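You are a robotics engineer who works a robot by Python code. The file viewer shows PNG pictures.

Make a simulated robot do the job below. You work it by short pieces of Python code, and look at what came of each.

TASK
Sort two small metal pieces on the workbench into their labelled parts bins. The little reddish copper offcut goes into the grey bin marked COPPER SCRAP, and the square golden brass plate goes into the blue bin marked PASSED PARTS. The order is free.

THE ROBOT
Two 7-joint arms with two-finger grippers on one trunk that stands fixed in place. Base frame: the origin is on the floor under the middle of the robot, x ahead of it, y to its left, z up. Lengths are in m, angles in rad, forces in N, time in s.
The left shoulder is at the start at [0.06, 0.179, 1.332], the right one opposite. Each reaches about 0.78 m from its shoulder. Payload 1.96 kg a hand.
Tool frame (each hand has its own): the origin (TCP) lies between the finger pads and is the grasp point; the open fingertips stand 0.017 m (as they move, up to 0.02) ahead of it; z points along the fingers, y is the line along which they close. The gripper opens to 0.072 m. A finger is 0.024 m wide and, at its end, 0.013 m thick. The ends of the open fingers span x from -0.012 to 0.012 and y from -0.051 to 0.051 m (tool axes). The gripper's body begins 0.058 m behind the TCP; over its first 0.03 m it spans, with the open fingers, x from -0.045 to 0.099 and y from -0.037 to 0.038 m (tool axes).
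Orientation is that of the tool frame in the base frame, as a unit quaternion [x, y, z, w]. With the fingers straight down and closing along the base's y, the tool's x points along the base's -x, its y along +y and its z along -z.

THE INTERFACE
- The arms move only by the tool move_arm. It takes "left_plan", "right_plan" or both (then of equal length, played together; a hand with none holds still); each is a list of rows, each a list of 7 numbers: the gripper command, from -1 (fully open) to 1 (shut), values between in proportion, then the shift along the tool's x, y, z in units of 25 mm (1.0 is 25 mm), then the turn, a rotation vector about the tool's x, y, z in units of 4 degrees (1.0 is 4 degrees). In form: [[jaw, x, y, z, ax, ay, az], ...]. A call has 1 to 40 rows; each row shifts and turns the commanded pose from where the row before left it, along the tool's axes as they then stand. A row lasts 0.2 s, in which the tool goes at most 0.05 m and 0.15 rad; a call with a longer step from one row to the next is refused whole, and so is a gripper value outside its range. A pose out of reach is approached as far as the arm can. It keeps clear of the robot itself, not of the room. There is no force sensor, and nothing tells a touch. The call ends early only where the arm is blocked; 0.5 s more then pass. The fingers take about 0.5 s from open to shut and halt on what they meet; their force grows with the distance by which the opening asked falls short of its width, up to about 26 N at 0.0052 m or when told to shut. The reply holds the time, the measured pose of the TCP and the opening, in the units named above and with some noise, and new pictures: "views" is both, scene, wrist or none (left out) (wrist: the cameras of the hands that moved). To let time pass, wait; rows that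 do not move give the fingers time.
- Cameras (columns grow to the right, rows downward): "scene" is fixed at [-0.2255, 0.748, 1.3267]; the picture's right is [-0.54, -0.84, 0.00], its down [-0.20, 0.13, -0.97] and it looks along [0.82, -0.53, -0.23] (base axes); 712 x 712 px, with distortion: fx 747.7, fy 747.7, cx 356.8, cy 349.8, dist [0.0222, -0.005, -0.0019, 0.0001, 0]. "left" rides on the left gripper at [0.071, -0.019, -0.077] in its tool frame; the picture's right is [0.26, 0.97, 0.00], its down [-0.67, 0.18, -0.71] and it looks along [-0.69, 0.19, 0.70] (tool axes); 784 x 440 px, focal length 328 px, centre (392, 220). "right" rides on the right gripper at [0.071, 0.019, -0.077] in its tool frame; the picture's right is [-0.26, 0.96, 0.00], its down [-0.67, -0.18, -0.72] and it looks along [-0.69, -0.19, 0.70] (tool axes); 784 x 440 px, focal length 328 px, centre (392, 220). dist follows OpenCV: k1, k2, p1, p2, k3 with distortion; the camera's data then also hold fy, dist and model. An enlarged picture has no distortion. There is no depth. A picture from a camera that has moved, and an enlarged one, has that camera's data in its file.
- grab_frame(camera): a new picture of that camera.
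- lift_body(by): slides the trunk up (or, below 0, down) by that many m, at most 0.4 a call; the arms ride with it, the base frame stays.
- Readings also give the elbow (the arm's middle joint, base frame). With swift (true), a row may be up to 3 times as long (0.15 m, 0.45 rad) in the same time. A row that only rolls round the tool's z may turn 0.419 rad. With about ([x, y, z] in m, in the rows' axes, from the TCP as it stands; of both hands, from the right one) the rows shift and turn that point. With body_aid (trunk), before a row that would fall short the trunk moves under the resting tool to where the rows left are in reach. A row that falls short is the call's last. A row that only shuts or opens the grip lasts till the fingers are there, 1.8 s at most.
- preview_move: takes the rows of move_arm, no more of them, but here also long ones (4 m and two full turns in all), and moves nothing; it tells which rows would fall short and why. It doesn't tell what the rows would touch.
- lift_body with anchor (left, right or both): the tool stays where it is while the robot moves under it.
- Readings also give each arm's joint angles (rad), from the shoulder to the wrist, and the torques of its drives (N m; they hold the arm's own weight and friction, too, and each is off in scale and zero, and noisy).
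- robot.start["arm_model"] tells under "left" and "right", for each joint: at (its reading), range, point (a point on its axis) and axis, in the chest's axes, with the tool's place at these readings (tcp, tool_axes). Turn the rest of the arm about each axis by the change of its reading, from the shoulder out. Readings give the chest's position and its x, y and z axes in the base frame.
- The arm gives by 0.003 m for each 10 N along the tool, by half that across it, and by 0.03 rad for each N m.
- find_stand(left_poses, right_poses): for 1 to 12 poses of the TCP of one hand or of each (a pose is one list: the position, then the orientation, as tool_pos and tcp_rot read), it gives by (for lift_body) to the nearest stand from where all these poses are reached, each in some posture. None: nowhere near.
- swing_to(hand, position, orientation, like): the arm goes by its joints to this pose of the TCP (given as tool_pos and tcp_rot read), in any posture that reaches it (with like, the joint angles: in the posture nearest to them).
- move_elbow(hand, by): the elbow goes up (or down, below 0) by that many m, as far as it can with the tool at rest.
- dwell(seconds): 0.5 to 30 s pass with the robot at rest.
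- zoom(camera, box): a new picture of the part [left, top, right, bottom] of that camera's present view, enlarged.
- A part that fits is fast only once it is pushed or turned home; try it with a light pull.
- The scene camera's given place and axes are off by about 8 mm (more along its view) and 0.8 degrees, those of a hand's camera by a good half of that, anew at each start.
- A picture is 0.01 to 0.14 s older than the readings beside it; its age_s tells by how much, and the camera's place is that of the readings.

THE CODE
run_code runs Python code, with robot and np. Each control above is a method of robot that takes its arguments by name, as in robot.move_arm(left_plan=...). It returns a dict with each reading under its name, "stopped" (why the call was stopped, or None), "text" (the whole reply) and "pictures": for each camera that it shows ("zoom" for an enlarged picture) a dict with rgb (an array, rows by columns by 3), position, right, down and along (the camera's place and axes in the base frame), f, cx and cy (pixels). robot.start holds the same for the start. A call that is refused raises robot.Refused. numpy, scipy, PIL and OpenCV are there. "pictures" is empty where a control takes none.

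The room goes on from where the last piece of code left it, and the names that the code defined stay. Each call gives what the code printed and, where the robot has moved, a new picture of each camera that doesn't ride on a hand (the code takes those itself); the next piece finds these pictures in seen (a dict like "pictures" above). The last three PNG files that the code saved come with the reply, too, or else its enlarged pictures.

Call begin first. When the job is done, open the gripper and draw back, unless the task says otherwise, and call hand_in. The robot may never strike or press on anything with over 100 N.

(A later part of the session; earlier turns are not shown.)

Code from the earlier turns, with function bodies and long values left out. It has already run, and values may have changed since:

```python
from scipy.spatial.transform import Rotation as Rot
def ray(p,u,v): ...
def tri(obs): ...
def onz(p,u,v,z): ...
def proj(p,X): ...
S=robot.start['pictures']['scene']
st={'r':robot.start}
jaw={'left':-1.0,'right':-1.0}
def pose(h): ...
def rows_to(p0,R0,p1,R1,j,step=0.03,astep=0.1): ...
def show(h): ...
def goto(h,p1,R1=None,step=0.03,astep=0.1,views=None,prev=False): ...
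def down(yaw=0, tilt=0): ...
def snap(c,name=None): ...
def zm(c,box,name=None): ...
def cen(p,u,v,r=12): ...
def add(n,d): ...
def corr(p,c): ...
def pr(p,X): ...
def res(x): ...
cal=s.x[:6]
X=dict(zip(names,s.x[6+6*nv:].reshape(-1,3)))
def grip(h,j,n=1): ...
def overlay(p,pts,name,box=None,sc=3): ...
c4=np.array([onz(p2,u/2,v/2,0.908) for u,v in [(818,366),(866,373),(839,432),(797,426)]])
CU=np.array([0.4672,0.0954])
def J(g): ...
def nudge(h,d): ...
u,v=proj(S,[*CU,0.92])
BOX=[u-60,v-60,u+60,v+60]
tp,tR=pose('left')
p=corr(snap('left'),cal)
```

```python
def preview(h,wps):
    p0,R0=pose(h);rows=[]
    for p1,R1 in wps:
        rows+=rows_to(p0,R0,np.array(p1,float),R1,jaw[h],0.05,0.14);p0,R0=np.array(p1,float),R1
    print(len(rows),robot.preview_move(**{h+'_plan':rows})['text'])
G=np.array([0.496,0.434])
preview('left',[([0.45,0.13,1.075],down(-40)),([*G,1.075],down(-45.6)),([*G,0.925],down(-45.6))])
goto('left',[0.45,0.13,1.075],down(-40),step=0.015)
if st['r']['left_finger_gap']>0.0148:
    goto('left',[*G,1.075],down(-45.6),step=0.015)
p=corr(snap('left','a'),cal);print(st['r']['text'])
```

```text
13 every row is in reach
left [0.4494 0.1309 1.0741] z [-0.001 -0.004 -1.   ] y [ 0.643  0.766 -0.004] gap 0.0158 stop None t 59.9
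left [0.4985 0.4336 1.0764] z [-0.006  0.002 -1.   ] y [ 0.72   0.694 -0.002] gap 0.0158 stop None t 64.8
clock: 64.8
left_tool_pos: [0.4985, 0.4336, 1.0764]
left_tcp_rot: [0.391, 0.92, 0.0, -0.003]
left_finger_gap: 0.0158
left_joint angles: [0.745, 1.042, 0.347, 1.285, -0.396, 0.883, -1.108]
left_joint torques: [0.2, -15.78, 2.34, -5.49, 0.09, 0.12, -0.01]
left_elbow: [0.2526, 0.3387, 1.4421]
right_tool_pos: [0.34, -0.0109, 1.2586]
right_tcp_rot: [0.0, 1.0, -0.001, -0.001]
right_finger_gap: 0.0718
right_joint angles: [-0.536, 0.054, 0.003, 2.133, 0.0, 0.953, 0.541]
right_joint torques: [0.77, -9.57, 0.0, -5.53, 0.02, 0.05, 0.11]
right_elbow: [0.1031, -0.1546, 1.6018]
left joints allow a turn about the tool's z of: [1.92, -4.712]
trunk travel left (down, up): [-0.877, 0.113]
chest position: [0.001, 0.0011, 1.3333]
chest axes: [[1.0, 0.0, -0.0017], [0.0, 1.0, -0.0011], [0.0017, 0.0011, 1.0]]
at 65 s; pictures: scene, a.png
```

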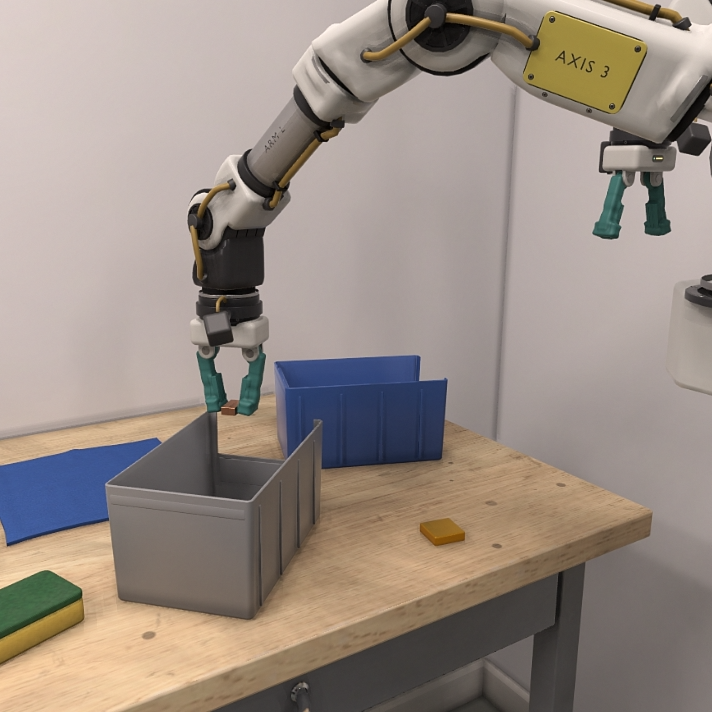

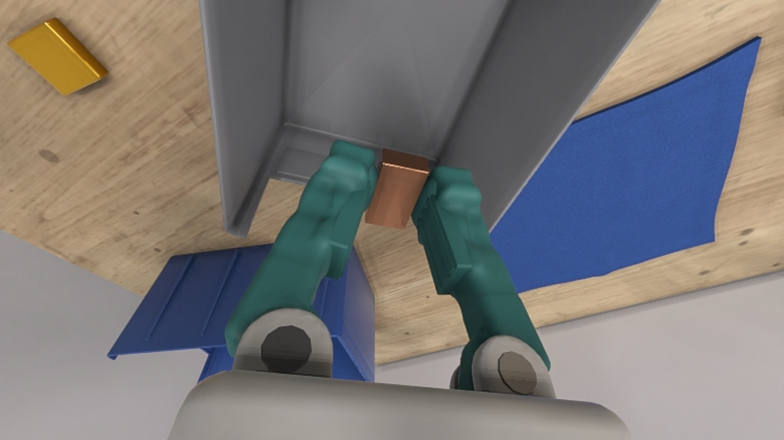

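```python
ga=np.array([np.cos(np.radians(-45.6)),np.sin(np.radians(-45.6))]);gn=np.array([-ga[1],ga[0]])
def loc(q):return np.round([(q[:2]-G)@ga,(q[:2]-G)@gn],4)
for n,(u,v,z) in dict(fl1=(286,124,.903),fl2=(440,163,.903),fl3=(291,0,.903),fl4=(510,0,.903),rim1=(203,0,1.025),rim1b=(226,230,1.025),rim2=(657,0,1.025),rim2b=(490,230,1.025)).items():print(n,loc(onz(p,u,v,z)))
print(loc(np.array([0.3456,0.4864])),loc(np.array([0.4532,0.5893])))
goto('left',[*G,0.99],down(-45.6),step=0.012)
p=corr(snap('left','a'),cal);print(st['r']['left_joint torques'])
```

```text
fl1 [ 0.0858 -0.0693]
fl2 [0.0896 0.0708]
fl3 [-0.0062 -0.0696]
fl4 [-0.0434  0.0685]
rim1 [-0.0308 -0.0744]
rim1b [ 0.0879 -0.0768]
rim2 [-0.0707  0.0739]
rim2b [0.0481 0.0724]
[-0.1427 -0.0708] [-0.1409  0.0781]
left [0.4972 0.4334 0.9906] z [ 0.004  0.    -1.   ] y [0.712 0.702 0.003] gap 0.0158 stop None t 67.6
[-0.18, -16.75, 2.11, -4.63, 0.02, 0.0, 0.08]
at 68 s; pictures: scene, a.png
```

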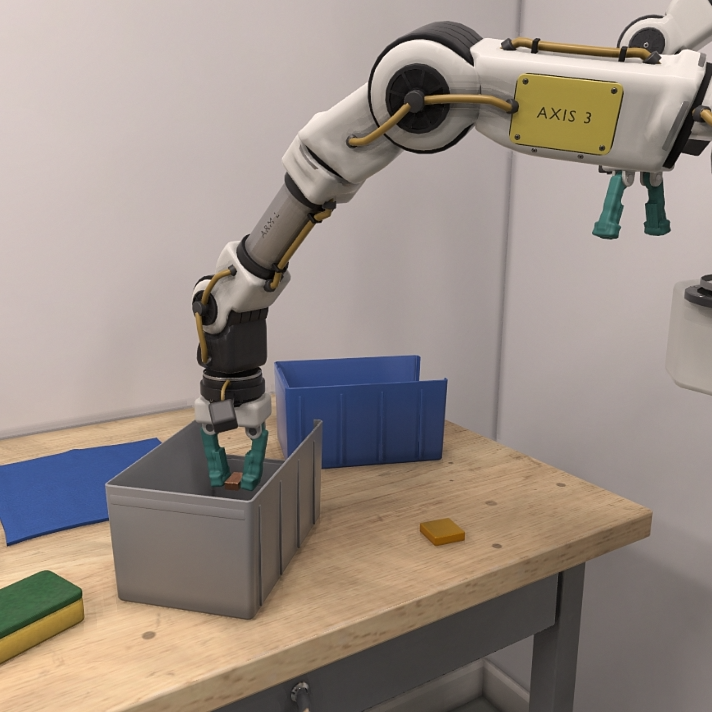

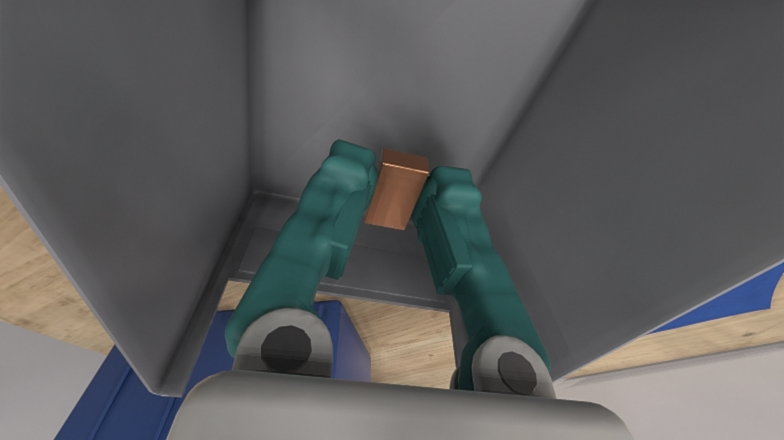

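```python
goto('left',[*G,0.95],down(-45.6),step=0.01)
goto('left',[*G,0.930],down(-45.6),step=0.005);t0=np.array(st['r']['left_joint torques']);print(t0)
for i in range(6):
    nudge('left',[0,0,-0.0015])
    if st['r']['left_joint torques'][1]-t0[1]>0.9:break
p=corr(snap('left','a'),cal)
```

```text
left [0.4947 0.4343 0.9495] z [ 0.004 -0.002 -1.   ] y [0.712 0.702 0.002] gap 0.0158 stop None t 69.1
left [0.4967 0.4343 0.9315] z [-0.001 -0.002 -1.   ] y [ 0.718  0.696 -0.002] gap 0.0158 stop None t 70.3
[-1.900e-01 -1.676e+01  1.870e+00 -4.750e+00  1.000e-02 -6.000e-02
  4.000e-02]
[0.4952, 0.4339, 0.9292] [0.17, -17.25, 1.64, -4.3, 0.0, -0.01, 0.05] None 0.0158
[0.4962, 0.4344, 0.9287] [0.06, -16.57, 1.97, -4.81, 0.01, -0.06, 0.04] None 0.0158
[0.4966, 0.4328, 0.9264] [-0.03, -17.15, 1.52, -4.37, 0.0, 0.0, 0.07] None 0.0158
[0.4948, 0.4354, 0.9251] [-0.15, -16.62, 1.97, -4.54, 0.01, -0.02, 0.06] None 0.0158
[0.4963, 0.4343, 0.9224] [-0.13, -17.02, 1.81, -4.35, 0.01, -0.09, 0.1] None 0.0158
[0.4959, 0.4338, 0.9233] [-0.38, -14.57, 1.84, -4.16, 0.07, -0.09, 0.01] None 0.0158
at 74 s; pictures: scene, a.png
```

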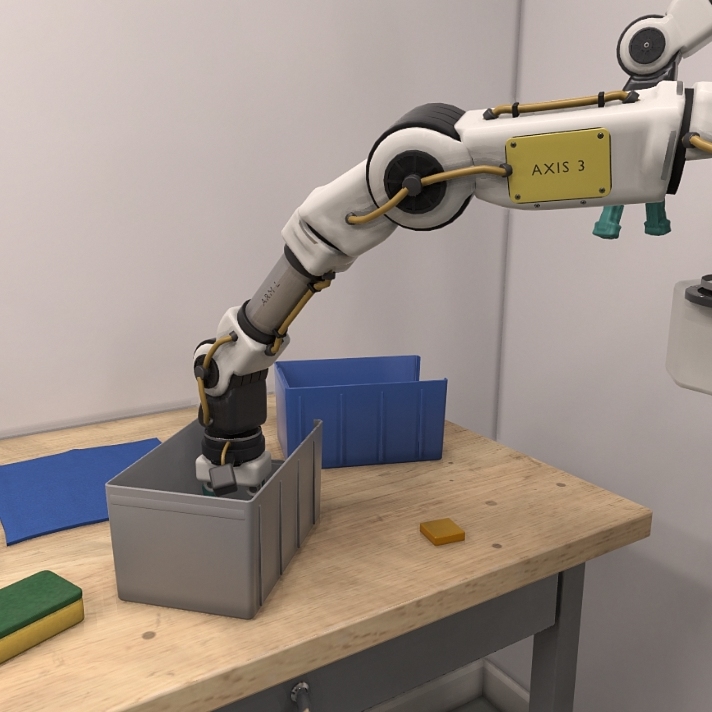

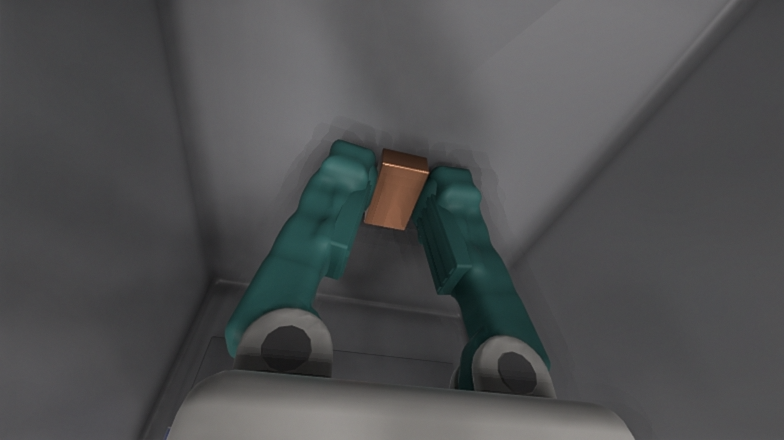

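```python
nudge('left',[0,0,0.002])
grip('left',J(0.034),3)
goto('left',[*G,0.98],down(-45.6),step=0.01)
snap('left','a')
goto('left',[*G,1.09],down(-45.6),step=0.02)
snap('left','b')
```

```text
[0.4955, 0.4336, 0.9238] [-0.45, -16.32, 2.05, -4.96, 0.06, 0.06, 0.02] None 0.0158
left [0.4966 0.4353 0.9241] z [-0.002 -0.004 -1.   ] y [ 0.718  0.696 -0.004] gap 0.034 stop None t 75.7
left [0.4948 0.4327 0.9803] z [-0.007  0.003 -1.   ] y [ 0.712  0.702 -0.003] gap 0.034 stop None t 77.4
left [0.4956 0.4332 1.0908] z [ 0.003  0.003 -1.   ] y [0.711 0.704 0.004] gap 0.034 stop None t 79.2
at 79 s; pictures: scene, a.png, b.png
```

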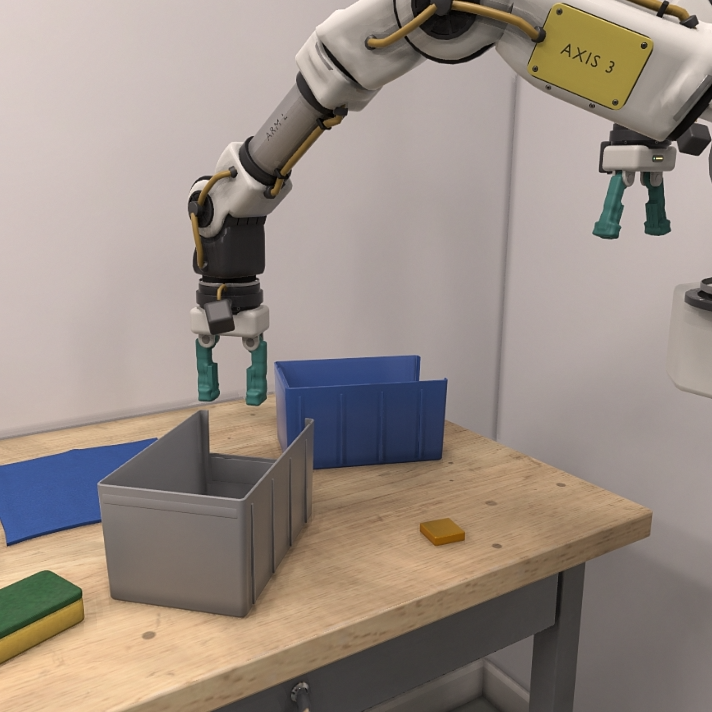

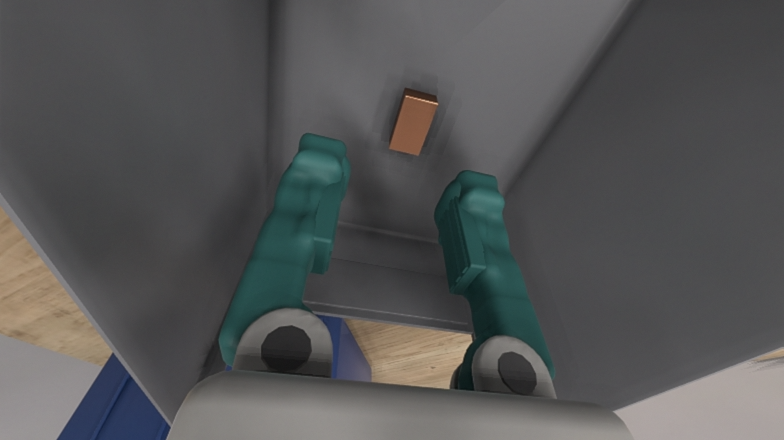

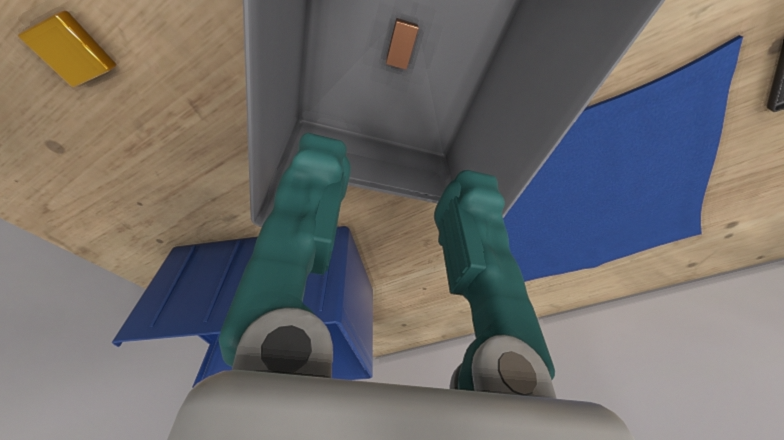

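```python
p=corr(snap('left'),cal)
print('bin corners',loc(onz(p,300,121,.903)),loc(onz(p,446,156,.903)),'copper',loc(onz(p,403,45,.911)))
BC=np.array([0.6748,0.1545]);ba=np.array([np.cos(np.radians(70.4)),np.sin(np.radians(70.4)),0]);bn=np.array([ba[1],-ba[0],0])
def bp(s,t,z):return np.array([*BC,z])+s*ba+t*bn
def bR(roll,pitch,yaw):
    # roll: fingers lean away from robot; pitch: fingers lean to the closed end
    return Rot.from_rotvec(-np.radians(roll)*ba)*Rot.from_rotvec(np.radians(pitch)*bn)*down(yaw)
print(bR(20,20,70.4).apply([0,0,1])@np.array([ba,bn]).T)
for s_,t_,roll,pitch,yaw in [(-0.045,0.012,15,0,70.4),(-0.055,0.022,20,0,70.4),(-0.055,0.022,20,0,-109.6),(-0.03,0.012,15,20,-109.6),(-0.03,0.002,10,20,-109.6),(-0.03,0.022,20,20,-109.6),(-0.055,0.03,25,0,70.4)]:
    q=bR(roll,pitch,yaw).as_quat().tolist()
    r=robot.find_stand(left_poses=[bp(s_,t_,z).tolist()+q for z in (0.925,1.0,1.08)])
    print(s_,t_,roll,pitch,yaw,r['text'])
```

```text
bin corners [ 0.0866 -0.0603] [0.0869 0.0776] copper [0.001  0.0079]
[0.34202014 0.3213938 ]
-0.045 0.012 15 0 70.4 by: None
-0.055 0.022 20 0 70.4 by: None
-0.055 0.022 20 0 -109.6 by: None
-0.03 0.012 15 20 -109.6 by: None
-0.03 0.002 10 20 -109.6 by: None
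-0.03 0.022 20 20 -109.6 by: None
-0.055 0.03 25 0 70.4 by: None
at 79 s; pictures: scene
```

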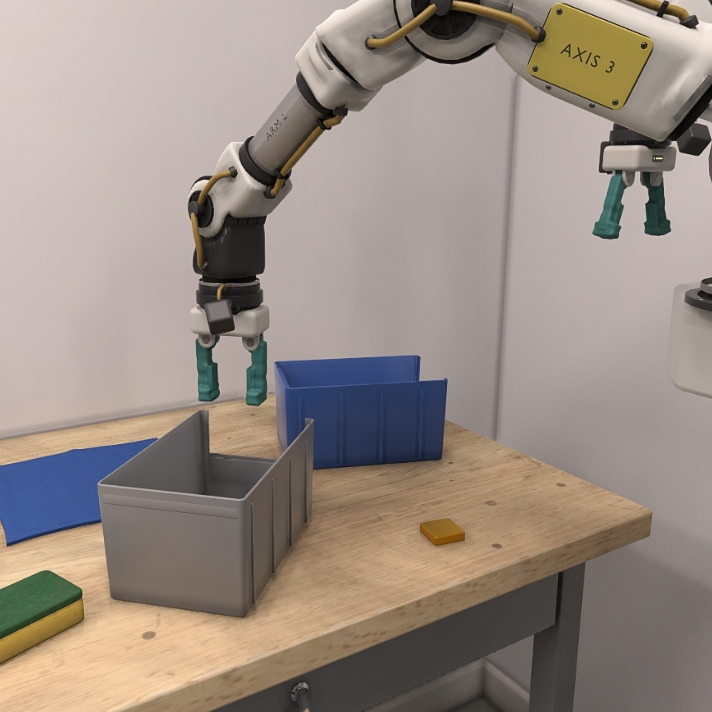

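```python
def fs(poses):
    return robot.find_stand(left_poses=[list(map(float,p_))+R_.as_quat().tolist() for p_,R_ in poses])['text']
for s_,t_,roll,pitch,yaw in [(-0.055,0.012,15,0,70.4),(-0.055,0.022,20,0,70.4),(-0.03,0.012,15,20,-109.6),(-0.03,0.022,20,20,-109.6),(-0.055,0.03,25,0,70.4),(-0.055,0.0,25,0,70.4),(-0.055,0.0,35,0,70.4),(-0.04,0.01,25,25,-109.6),(-0.04,0.0,10,35,-109.6),(-0.04,0.0,20,35,-109.6)]:
    R_=bR(roll,pitch,yaw);w=bp(s_,t_,0.925)-0.188*R_.apply([0,0,1])
    print(s_,t_,roll,pitch,yaw,'wrist r',np.hypot(w[0]-0.0608,w[1]-0.179).round(3),[fs([(bp(s_,t_,z),R_)]) for z in (0.925,1.0,1.08)])
```

```text
-0.055 0.012 15 0 70.4 wrist r 0.565 ['by: None', 'by: None', 'by: None']
-0.055 0.022 20 0 70.4 wrist r 0.559 ['by: None', 'by: None', 'by: None']
-0.03 0.012 15 20 -109.6 wrist r 0.56 ['by: None', 'by: None', 'by: None']
-0.03 0.022 20 20 -109.6 wrist r 0.555 ['by: -0.2', 'by: -0.2', 'by: -0.1']
-0.055 0.03 25 0 70.4 wrist r 0.552 ['by: -0.2', 'by: -0.1', 'by: -0.1']
-0.055 0.0 25 0 70.4 wrist r 0.523 ['by: -0.2', 'by: -0.1', 'by: -0.1']
-0.055 0.0 35 0 70.4 wrist r 0.496 ['by: -0.2', 'by: -0.2', 'by: -0.1']
-0.04 0.01 25 25 -109.6 wrist r 0.528 ['by: -0.2', 'by: -0.2', 'by: -0.1']
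-0.04 0.0 10 35 -109.6 wrist r 0.561 ['by: None', 'by: None', 'by: None']
-0.04 0.0 20 35 -109.6 wrist r 0.535 ['by: -0.2', 'by: -0.2', 'by: -0.1']
at 79 s; pictures: scene
```

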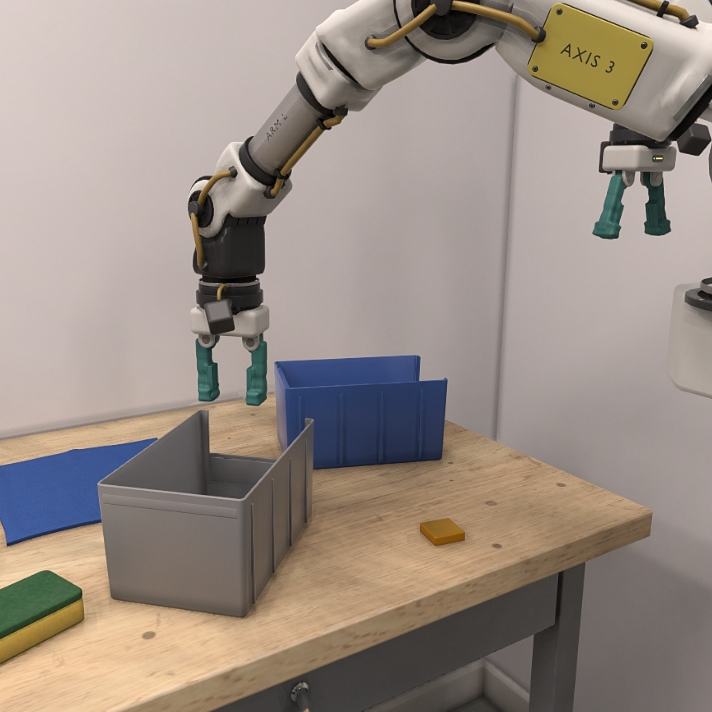

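```python
goto('right',[0.32,-0.17,1.25],down(0))
BR=np.array([0.3847,0.2244])
goto('left',[*BR,1.09],down(-11),step=0.03)
grip('left',J(0.058),1)
goto('left',[*BR,1.0],down(-11),step=0.02)
st['r']=robot.lift_body(by=-0.14,anchor='left');print(st['r']['text'])
p=corr(snap('left'),cal);overlay(p,[X[k] for k in ['NL','NR','FR','FL','A','B']],'o',sc=2)
```

```text
right [ 0.3199 -0.1707  1.2504] z [-0.002 -0.002 -1.   ] y [-0.     1.    -0.002] gap 0.0718 stop None t 81.6
left [0.3853 0.226  1.0885] z [ 0.002 -0.    -1.   ] y [0.195 0.981 0.   ] gap 0.034 stop None t 84.4
left [0.3854 0.226  1.0885] z [-0.    -0.002 -1.   ] y [ 0.195  0.981 -0.002] gap 0.0582 stop None t 85.1
left [0.3847 0.2248 0.9993] z [ 0.  0. -1.] y [0.197 0.98  0.   ] gap 0.0582 stop None t 86.5
clock: 89.2
left_tool_pos: [0.3834, 0.2244, 0.9997]
left_tcp_rot: [0.099, 0.995, -0.001, 0.001]
left_finger_gap: 0.0582
left_joint angles: [0.417, 0.372, 0.295, 2.213, -0.192, 0.578, -0.178]
left_joint torques: [-0.27, -9.2, 0.69, -4.44, 0.01, -0.07, 0.09]
left_elbow: [0.1813, 0.2223, 1.4309]
right_tool_pos: [0.3186, -0.1718, 1.111]
right_tcp_rot: [0.0, 1.0, 0.0, -0.001]
right_finger_gap: 0.0718
right_joint angles: [-0.309, -0.171, -0.267, 2.396, -0.058, 0.913, 0.08]
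right_joint torques: [0.76, -5.34, 0.04, -4.93, 0.09, -0.07, 0.01]
right_elbow: [0.052, -0.1907, 1.4643]
trunk travel left (down, up): [-0.737, 0.253]
chest position: [0.0016, 0.0004, 1.1917]
chest axes: [[1.0, 0.0, -0.001], [0.0, 1.0, -0.0002], [0.001, 0.0002, 1.0]]
at 89 s; pictures: scene, o.png
```

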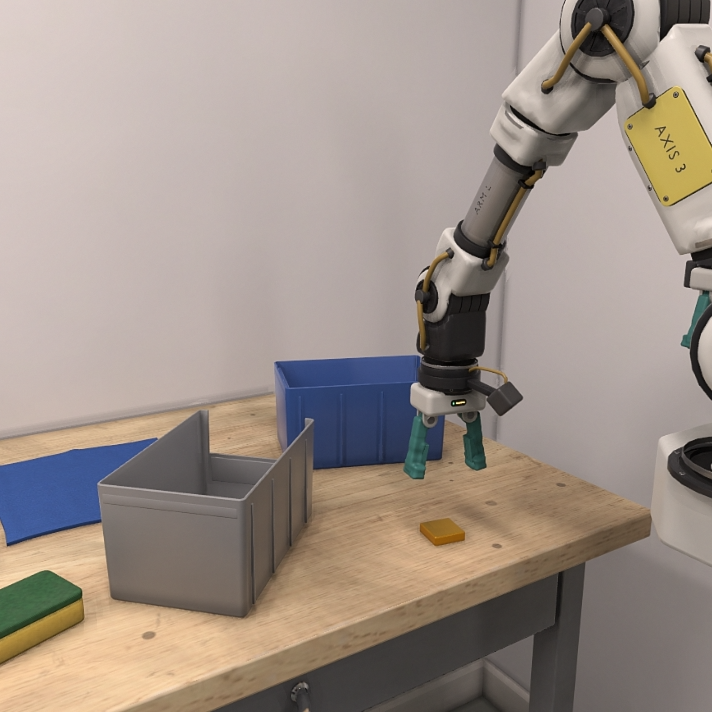

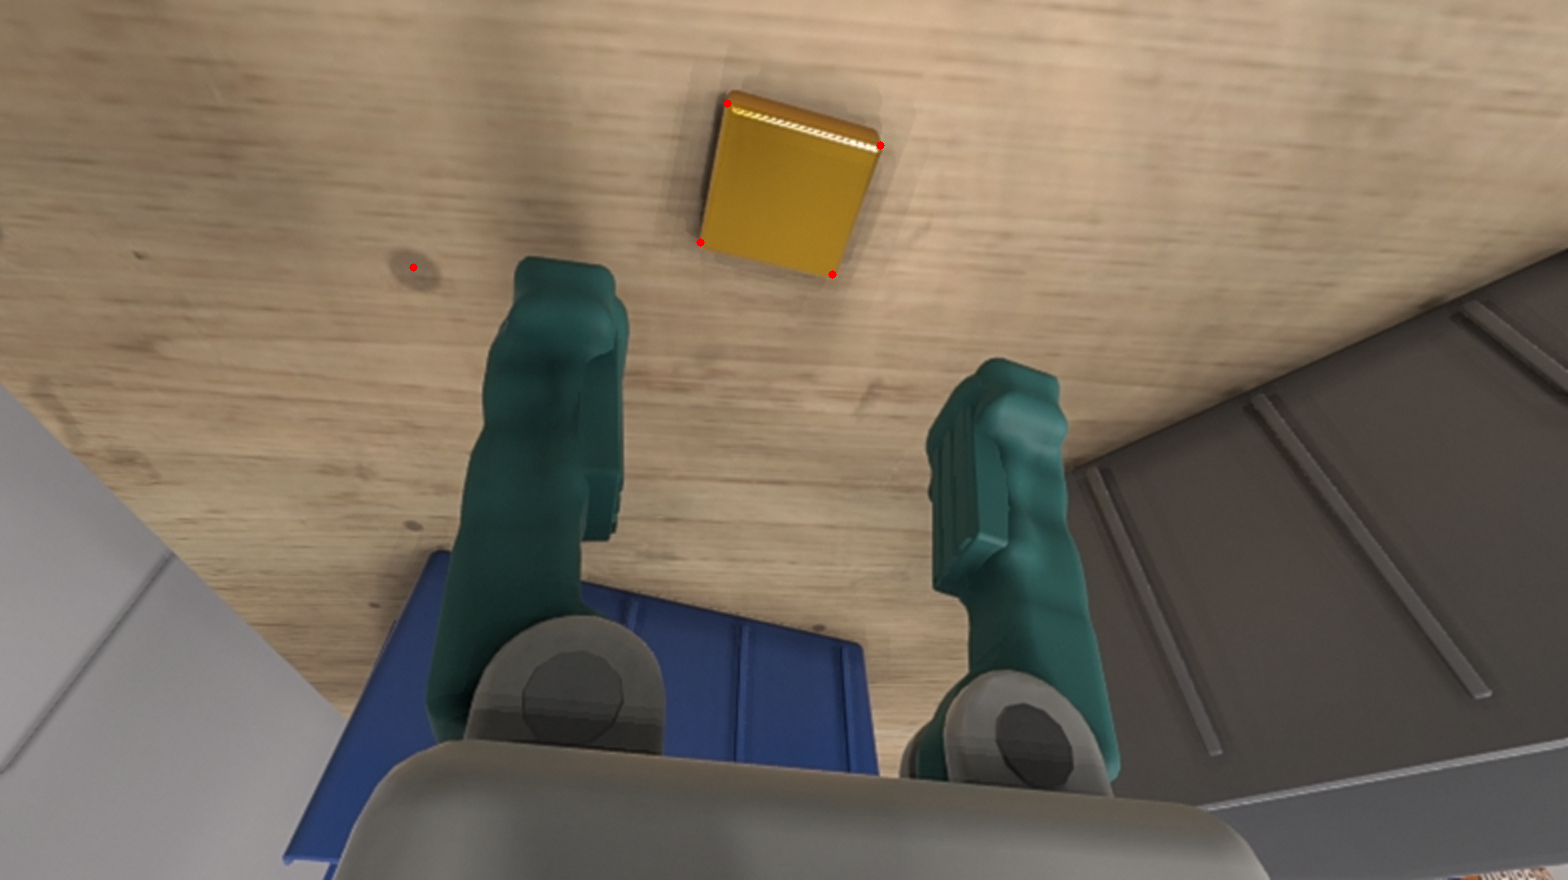

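```python
def path(s_,t_,roll,pitch,yaw,h=0.933,back=0.15):
    R_=bR(roll,pitch,yaw);pe=bp(s_,t_,h);pt=pe-back*R_.apply([0,0,1])
    return [(np.array([0.45,0.17,1.08]),bR(roll,0,yaw*0.6)),(pt,R_),(pe,R_)]
for a in [(-0.055,0.0,10,0,70.4),(-0.055,0.004,12,0,70.4),(-0.055,0.008,15,0,70.4),(-0.055,0.010,18,0,70.4),(-0.055,0.012,22,0,70.4),(-0.03,0.008,15,15,-109.6)]:
    print(a);preview('left',path(*a))
```

```text
(-0.055, 0.0, 10, 0, 70.4)
14 left hand would fall short: row 11 (row 11: joint 6 at its end (1 is at the shoulder); short by 0.036 m and 0.087 rad; another posture of the arm reaches the last pose; with body_aid the robot looks for a place from which the rows are in reach)
(-0.055, 0.004, 12, 0, 70.4)
15 left hand would fall short: row 11 (row 11: joint 6 at its end (1 is at the shoulder); short by 0.015 m and 0.035 rad; another posture of the arm reaches the last pose; with body_aid the robot looks for a place from which the rows are in reach)
(-0.055, 0.008, 15, 0, 70.4)
15 every row is in reach
(-0.055, 0.01, 18, 0, 70.4)
15 every row is in reach
(-0.055, 0.012, 22, 0, 70.4)
16 every row is in reach
(-0.03, 0.008, 15, 15, -109.6)
18 every row is in reach
at 89 s; pictures: scene
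```

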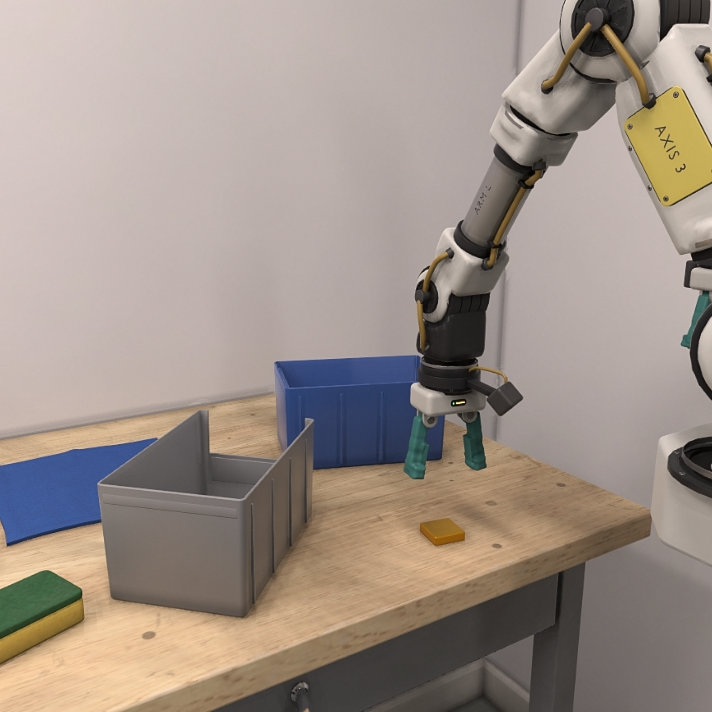

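```python
goto('left',[*BR,0.945],down(-11.2),step=0.012)
p=corr(snap('left'),cal);overlay(p,[X[k] for k in ['NL','NR','FR','FL']],'o',[220,40,580,300])
```

```text
left [0.385  0.2245 0.946 ] z [ 0.004  0.004 -1.   ] y [0.189 0.982 0.004] gap 0.0582 stop None t 90.7
at 91 s; pictures: scene, o.png
```

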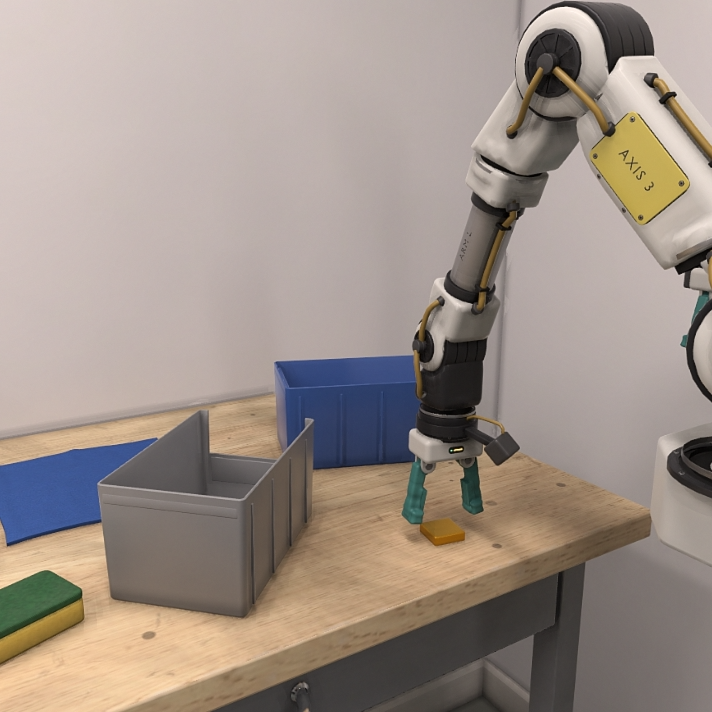

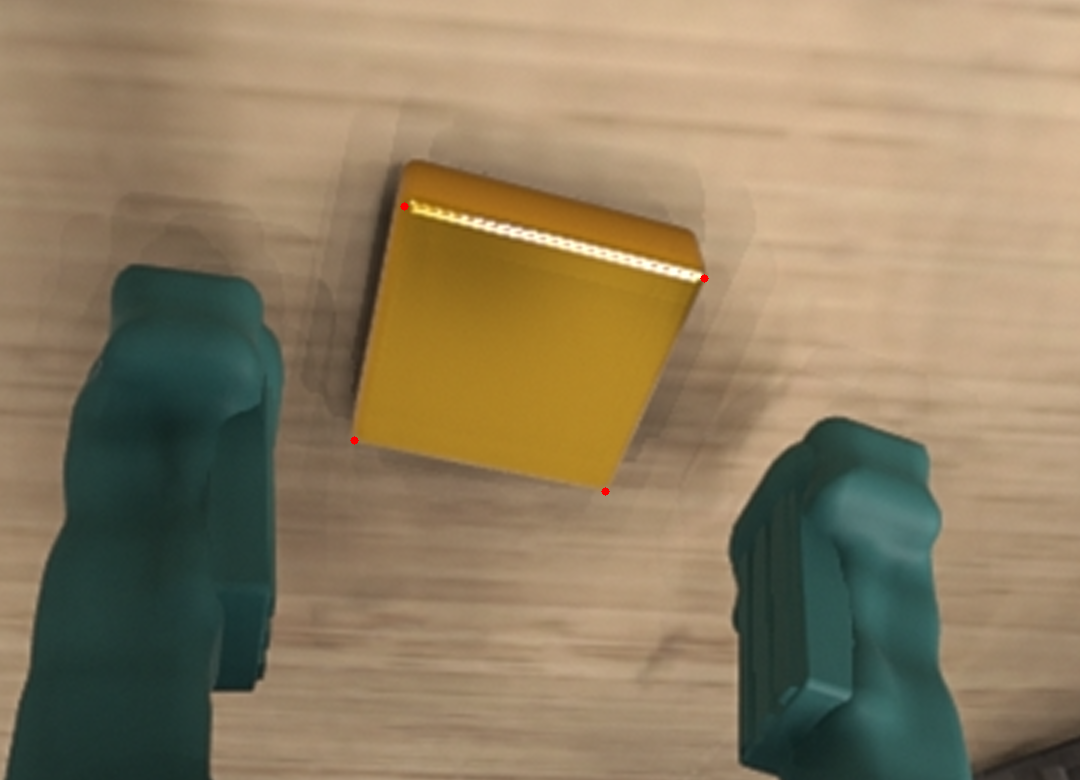

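```python
grip('left',J(0.048),1)
goto('left',[*BR,0.924],down(-11.2),step=0.005);t0=np.array(st['r']['left_joint torques']);print(t0)
for i in range(6):
    nudge('left',[0,0,-0.001])
    if st['r']['left_joint torques'][1]-t0[1]>0.6 or st['r']['left_tool_pos'][2]<0.9185:break
p=corr(snap('left'),cal);overlay(p,[X[k] for k in ['NL','NR','FR','FL']],'o',[220,40,580,300])
u,v=proj(S,[*BR,0.92]);BOX=[u-60,v-60,u+60,v+60];zm('scene',BOX,'z')
```

```text
left [0.3855 0.2245 0.9455] z [ 0.003  0.006 -1.   ] y [0.189 0.982 0.006] gap 0.0478 stop None t 91.8
left [0.3829 0.2244 0.9232] z [-0.004 -0.004 -1.   ] y [ 0.197  0.98  -0.004] gap 0.0478 stop None t 93.2
[-1.000e-02 -1.134e+01  1.010e+00 -2.790e+00  6.000e-02  8.000e-02
  6.000e-02]
[0.3836, 0.2235, 0.9222] [-0.21, -10.62, 0.53, -3.39, 0.02, -0.04, 0.03] None 0.0478
at 94 s; pictures: scene, o.png, z.png
```

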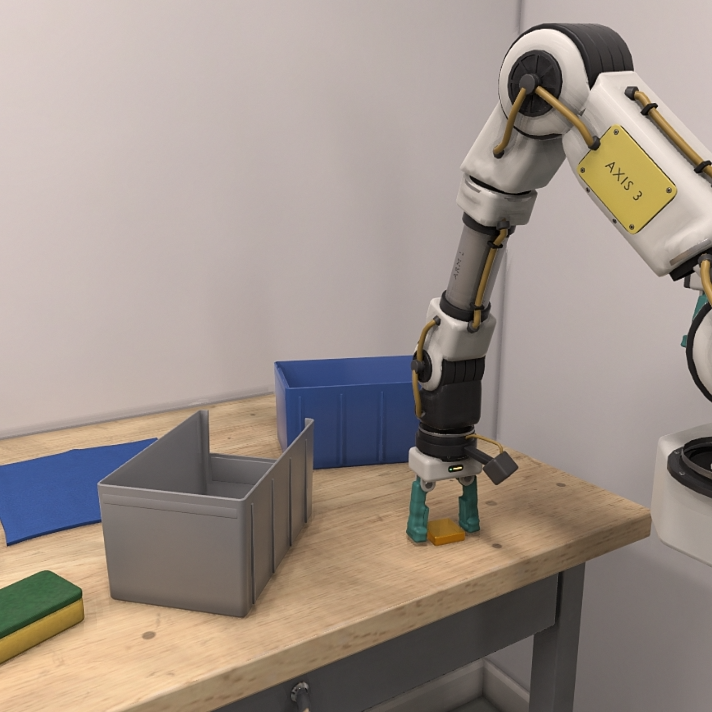

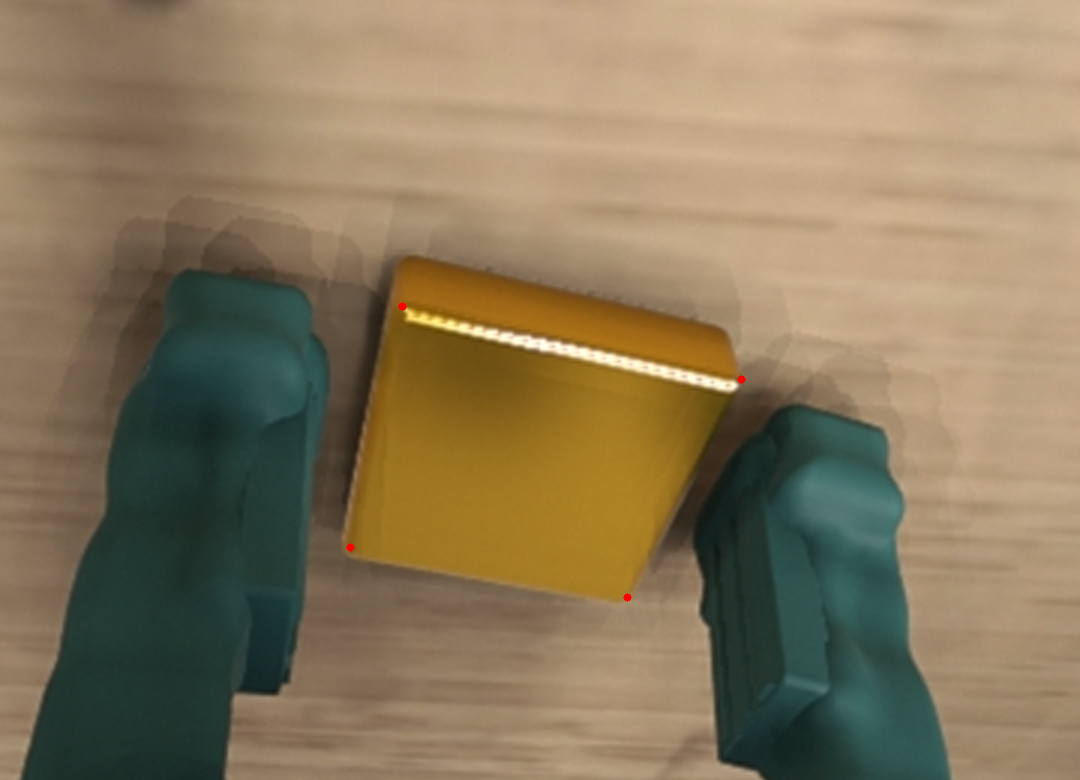

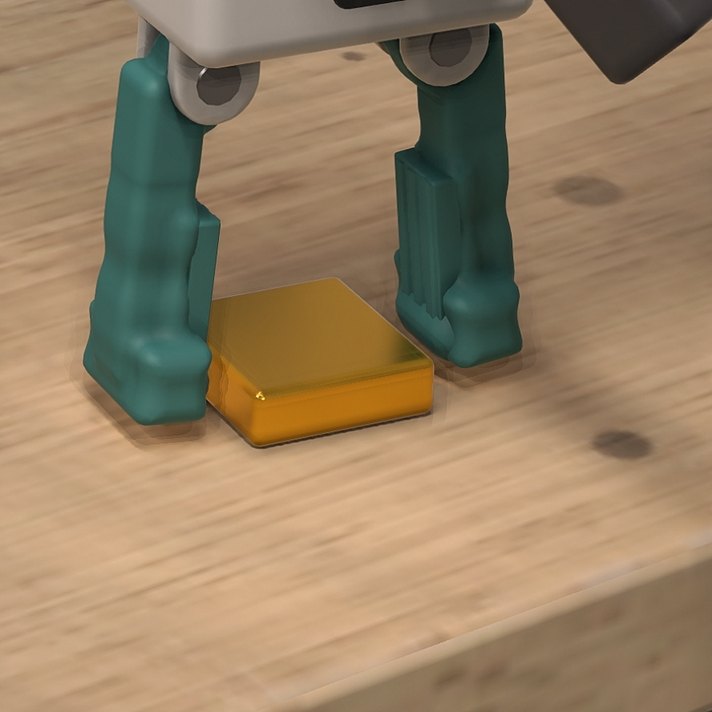

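```python
nudge('left',[0.001,0,-0.0015]);nudge('left',[0,0,-0.0015])
grip('left',J(0.0415),2)
grip('left',J(0.0345),3);print(st['r']['left_joint torques'])
zm('scene',BOX,'z0')
tp,tR=pose('left')
goto('left',tp+[0,0,0.018],down(-11.2),step=0.003)
st['r']=robot.dwell(seconds=1.5);show('left')
zm('scene',BOX,'z')
p=corr(snap('left'),cal);overlay(p,[],'o',[220,40,580,300])
```

```text
[0.3849, 0.2242, 0.9205] [0.17, -11.19, 0.99, -2.92, 0.06, 0.01, -0.01] None 0.0478
[0.3848, 0.2251, 0.92] [-0.13, -10.43, 0.41, -1.66, 0.06, 0.25, 0.09] None 0.0485
left [0.3838 0.2247 0.9208] z [-0.006 -0.001 -1.   ] y [ 0.197  0.98  -0.003] gap 0.0416 stop None t 95.5
left [0.384 0.224 0.919] z [ 0.  0. -1.] y [0.193 0.981 0.   ] gap 0.04 stop None t 97.1
[-0.28, -10.08, 1.35, -2.81, 0.1, -0.11, 0.03]
left [0.3842 0.2242 0.9374] z [-0.002  0.    -1.   ] y [ 0.193  0.981 -0.   ] gap 0.04 stop None t 98.8
left [0.3843 0.2242 0.9372] z [-0.002  0.    -1.   ] y [ 0.193  0.981 -0.   ] gap 0.04 stop None t 100.3
at 100 s; pictures: scene, z0.png, z.png, o.png
```

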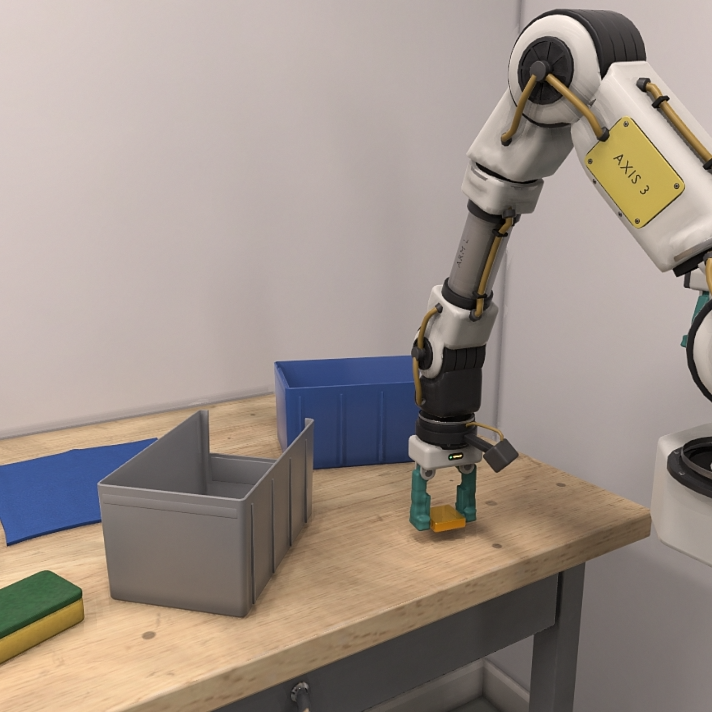

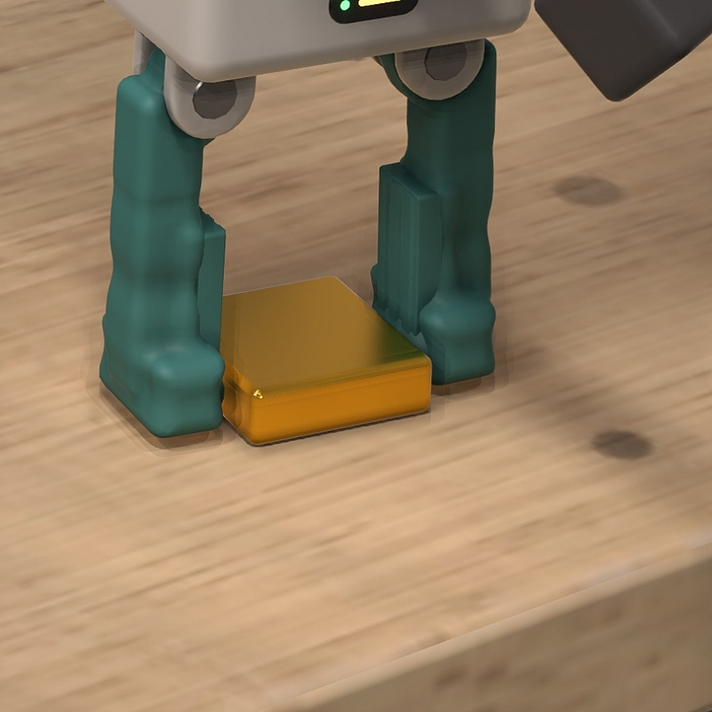

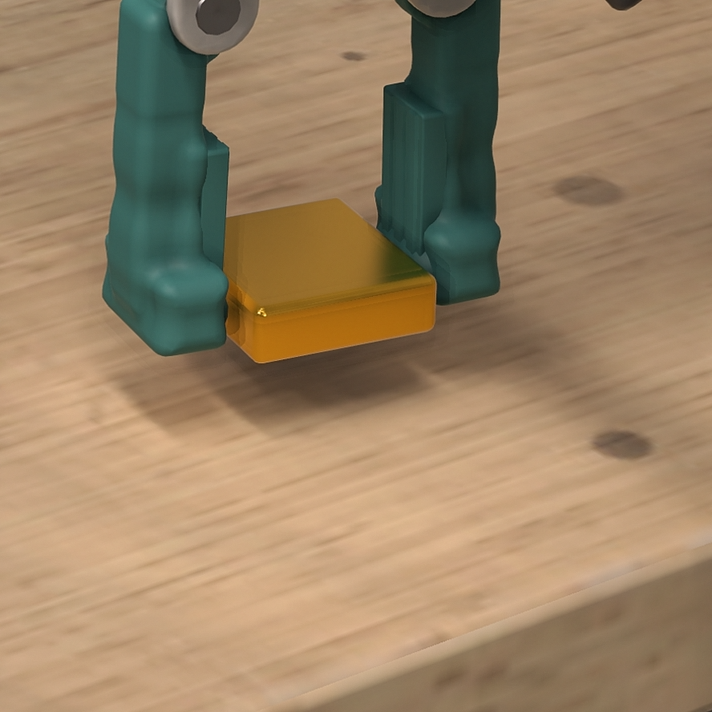

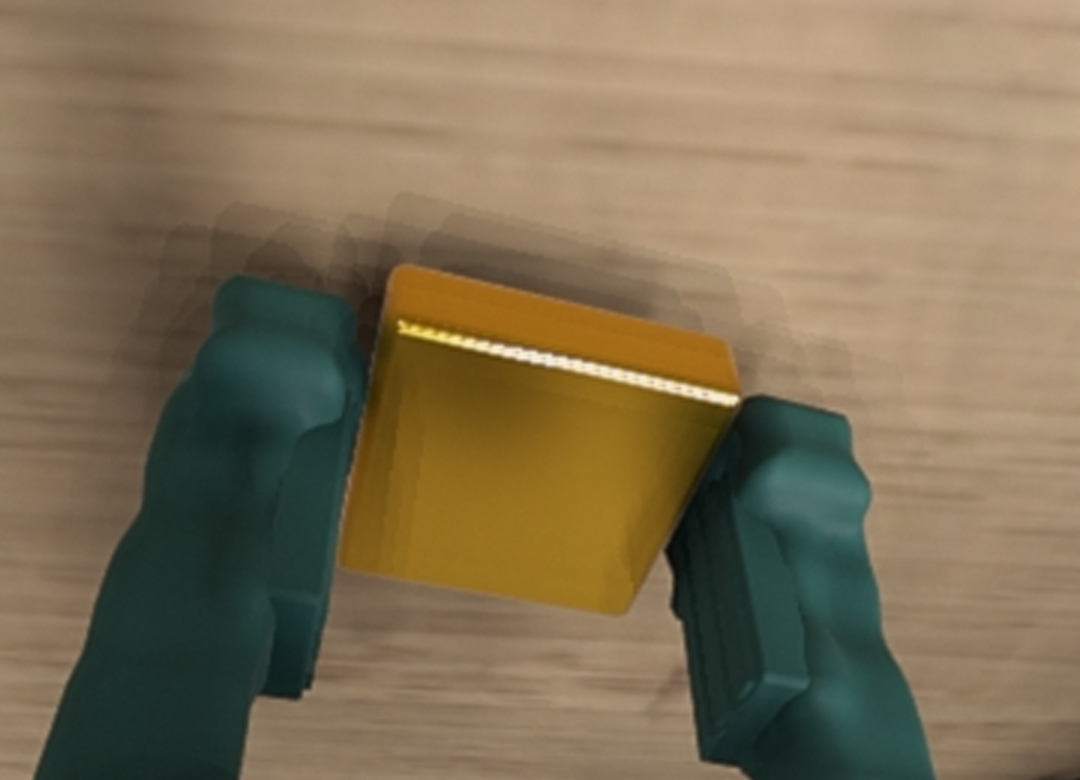

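```python
wp=path(-0.05,0.008,16,0,70.4)
preview('left',[(np.array([0.39,0.21,1.03]),down(-11))]+wp)
goto('left',[0.39,0.21,1.03],down(-11),step=0.015)
goto('left',*wp[0],step=0.015,astep=0.07)
if st['r']['left_finger_gap']>0.038: goto('left',*wp[1],step=0.015,astep=0.07)
print(wp[1][0],st['r']['text'])
pb1=corr(snap('left','a'),cal)
```

```text
17 every row is in reach
left [0.3909 0.2104 1.0315] z [-0.002  0.    -1.   ] y [ 0.193  0.981 -0.   ] gap 0.04 stop None t 102.3
left [0.4499 0.1696 1.0796] z [ 0.266 -0.094 -0.959] y [-0.641  0.726 -0.249] gap 0.04 stop None t 105.4
left [0.6251 0.1185 1.0772] z [ 0.26  -0.096 -0.961] y [-0.903  0.328 -0.277] gap 0.04 stop None t 108.5
[0.62661395 0.11858296 1.07718925] clock: 108.5
left_tool_pos: [0.6251, 0.1185, 1.0772]
left_tcp_rot: [-0.568, 0.811, -0.115, 0.08]
left_finger_gap: 0.04
left_joint angles: [-0.037, 0.794, 0.072, 1.204, 0.03, 0.871, 1.286]
left_joint torques: [0.22, -16.99, 0.79, -6.89, 0.2, -0.45, 0.02]
left_elbow: [0.2766, 0.1657, 1.3575]
right_tool_pos: [0.3188, -0.1715, 1.1102]
right_tcp_rot: [0.0, 1.0, 0.0, -0.001]
right_finger_gap: 0.0718
right_joint angles: [-0.309, -0.176, -0.267, 2.4, -0.059, 0.911, 0.082]
right_joint torques: [0.9, -6.51, 0.14, -4.91, 0.0, 0.06, 0.06]
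right_elbow: [0.0498, -0.1942, 1.4651]
left joints allow a turn about the tool's z of: [4.538, -1.92]
trunk travel left (down, up): [-0.737, 0.253]
chest position: [0.0026, -0.0008, 1.1923]
chest axes: [[1.0, 0.0, -0.0022], [0.0, 1.0, 0.0001], [0.0022, -0.0001, 1.0]]
at 109 s; pictures: scene, a.png
```

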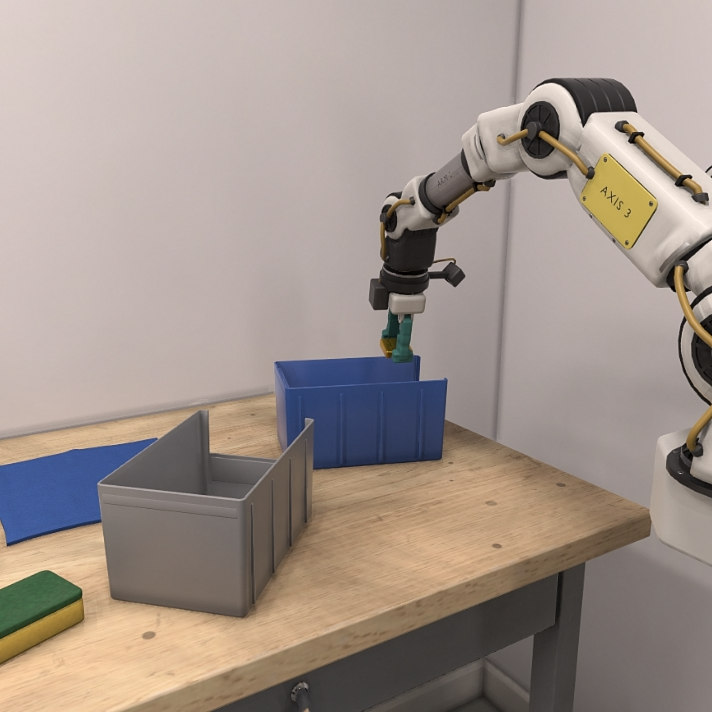

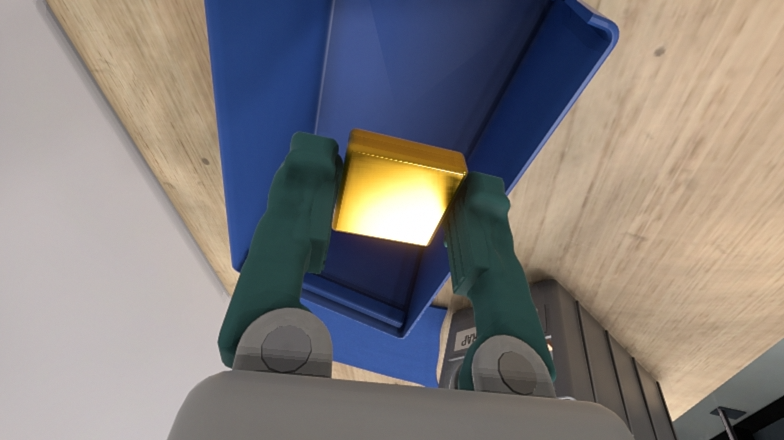

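```python
def bl(q):
    d=np.array(q)-[*BC,0];return np.round([d@ba,d@bn,q[2]],4)
for n,(u,v,z) in dict(nearopen=(619,30,1.025),near=(508,195,1.025),near_in=(505,191,1.025),nearclosed=(405,337,1.025),far0=(205,0,1.025),farclosed=(233,267,1.025),ffl=(331,0,.903),ffl2=(315,130,.903),nfl=(548,10,.903),nfl2=(470,155,.903)).items():print(n,bl(onz(pb1,u,v,z)))
R_=wp[2][1];pe=wp[2][0];zt=R_.apply([0,0,1])
goto('left',pe-0.085*zt,R_,step=0.01);print(bl(pose('left')[0]),st['r']['left_joint torques'],st['r']['left_joint angles'])
pb2=corr(snap('left','a'),cal)
zm('scene',[330,290,490,450],'z')
```

```text
nearopen [-0.1127 -0.0773  1.025 ]
near [-0.0405 -0.0782  1.025 ]
near_in [-0.0419 -0.0759  1.025 ]
nearclosed [ 0.1176 -0.0753  1.025 ]
far0 [-0.0732  0.0722  1.025 ]
farclosed [0.1168 0.0743 1.025 ]
ffl [-0.0589  0.0669  0.903 ]
ffl2 [0.0478 0.0675 0.903 ]
nfl [-0.0982 -0.0728  0.903 ]
nfl2 [ 0.0132 -0.0718  0.903 ]
left [0.6451 0.1122 1.0149] z [ 0.256 -0.095 -0.962] y [-0.907  0.32  -0.273] gap 0.04 stop None t 110.5
[-0.0498 -0.0138  1.0149] [0.19, -18.16, 0.73, -6.89, 0.14, -0.4, 0.04] [-0.056, 0.977, 0.059, 1.086, 0.03, 0.81, 1.297]
at 110 s; pictures: scene, a.png, z.png
```

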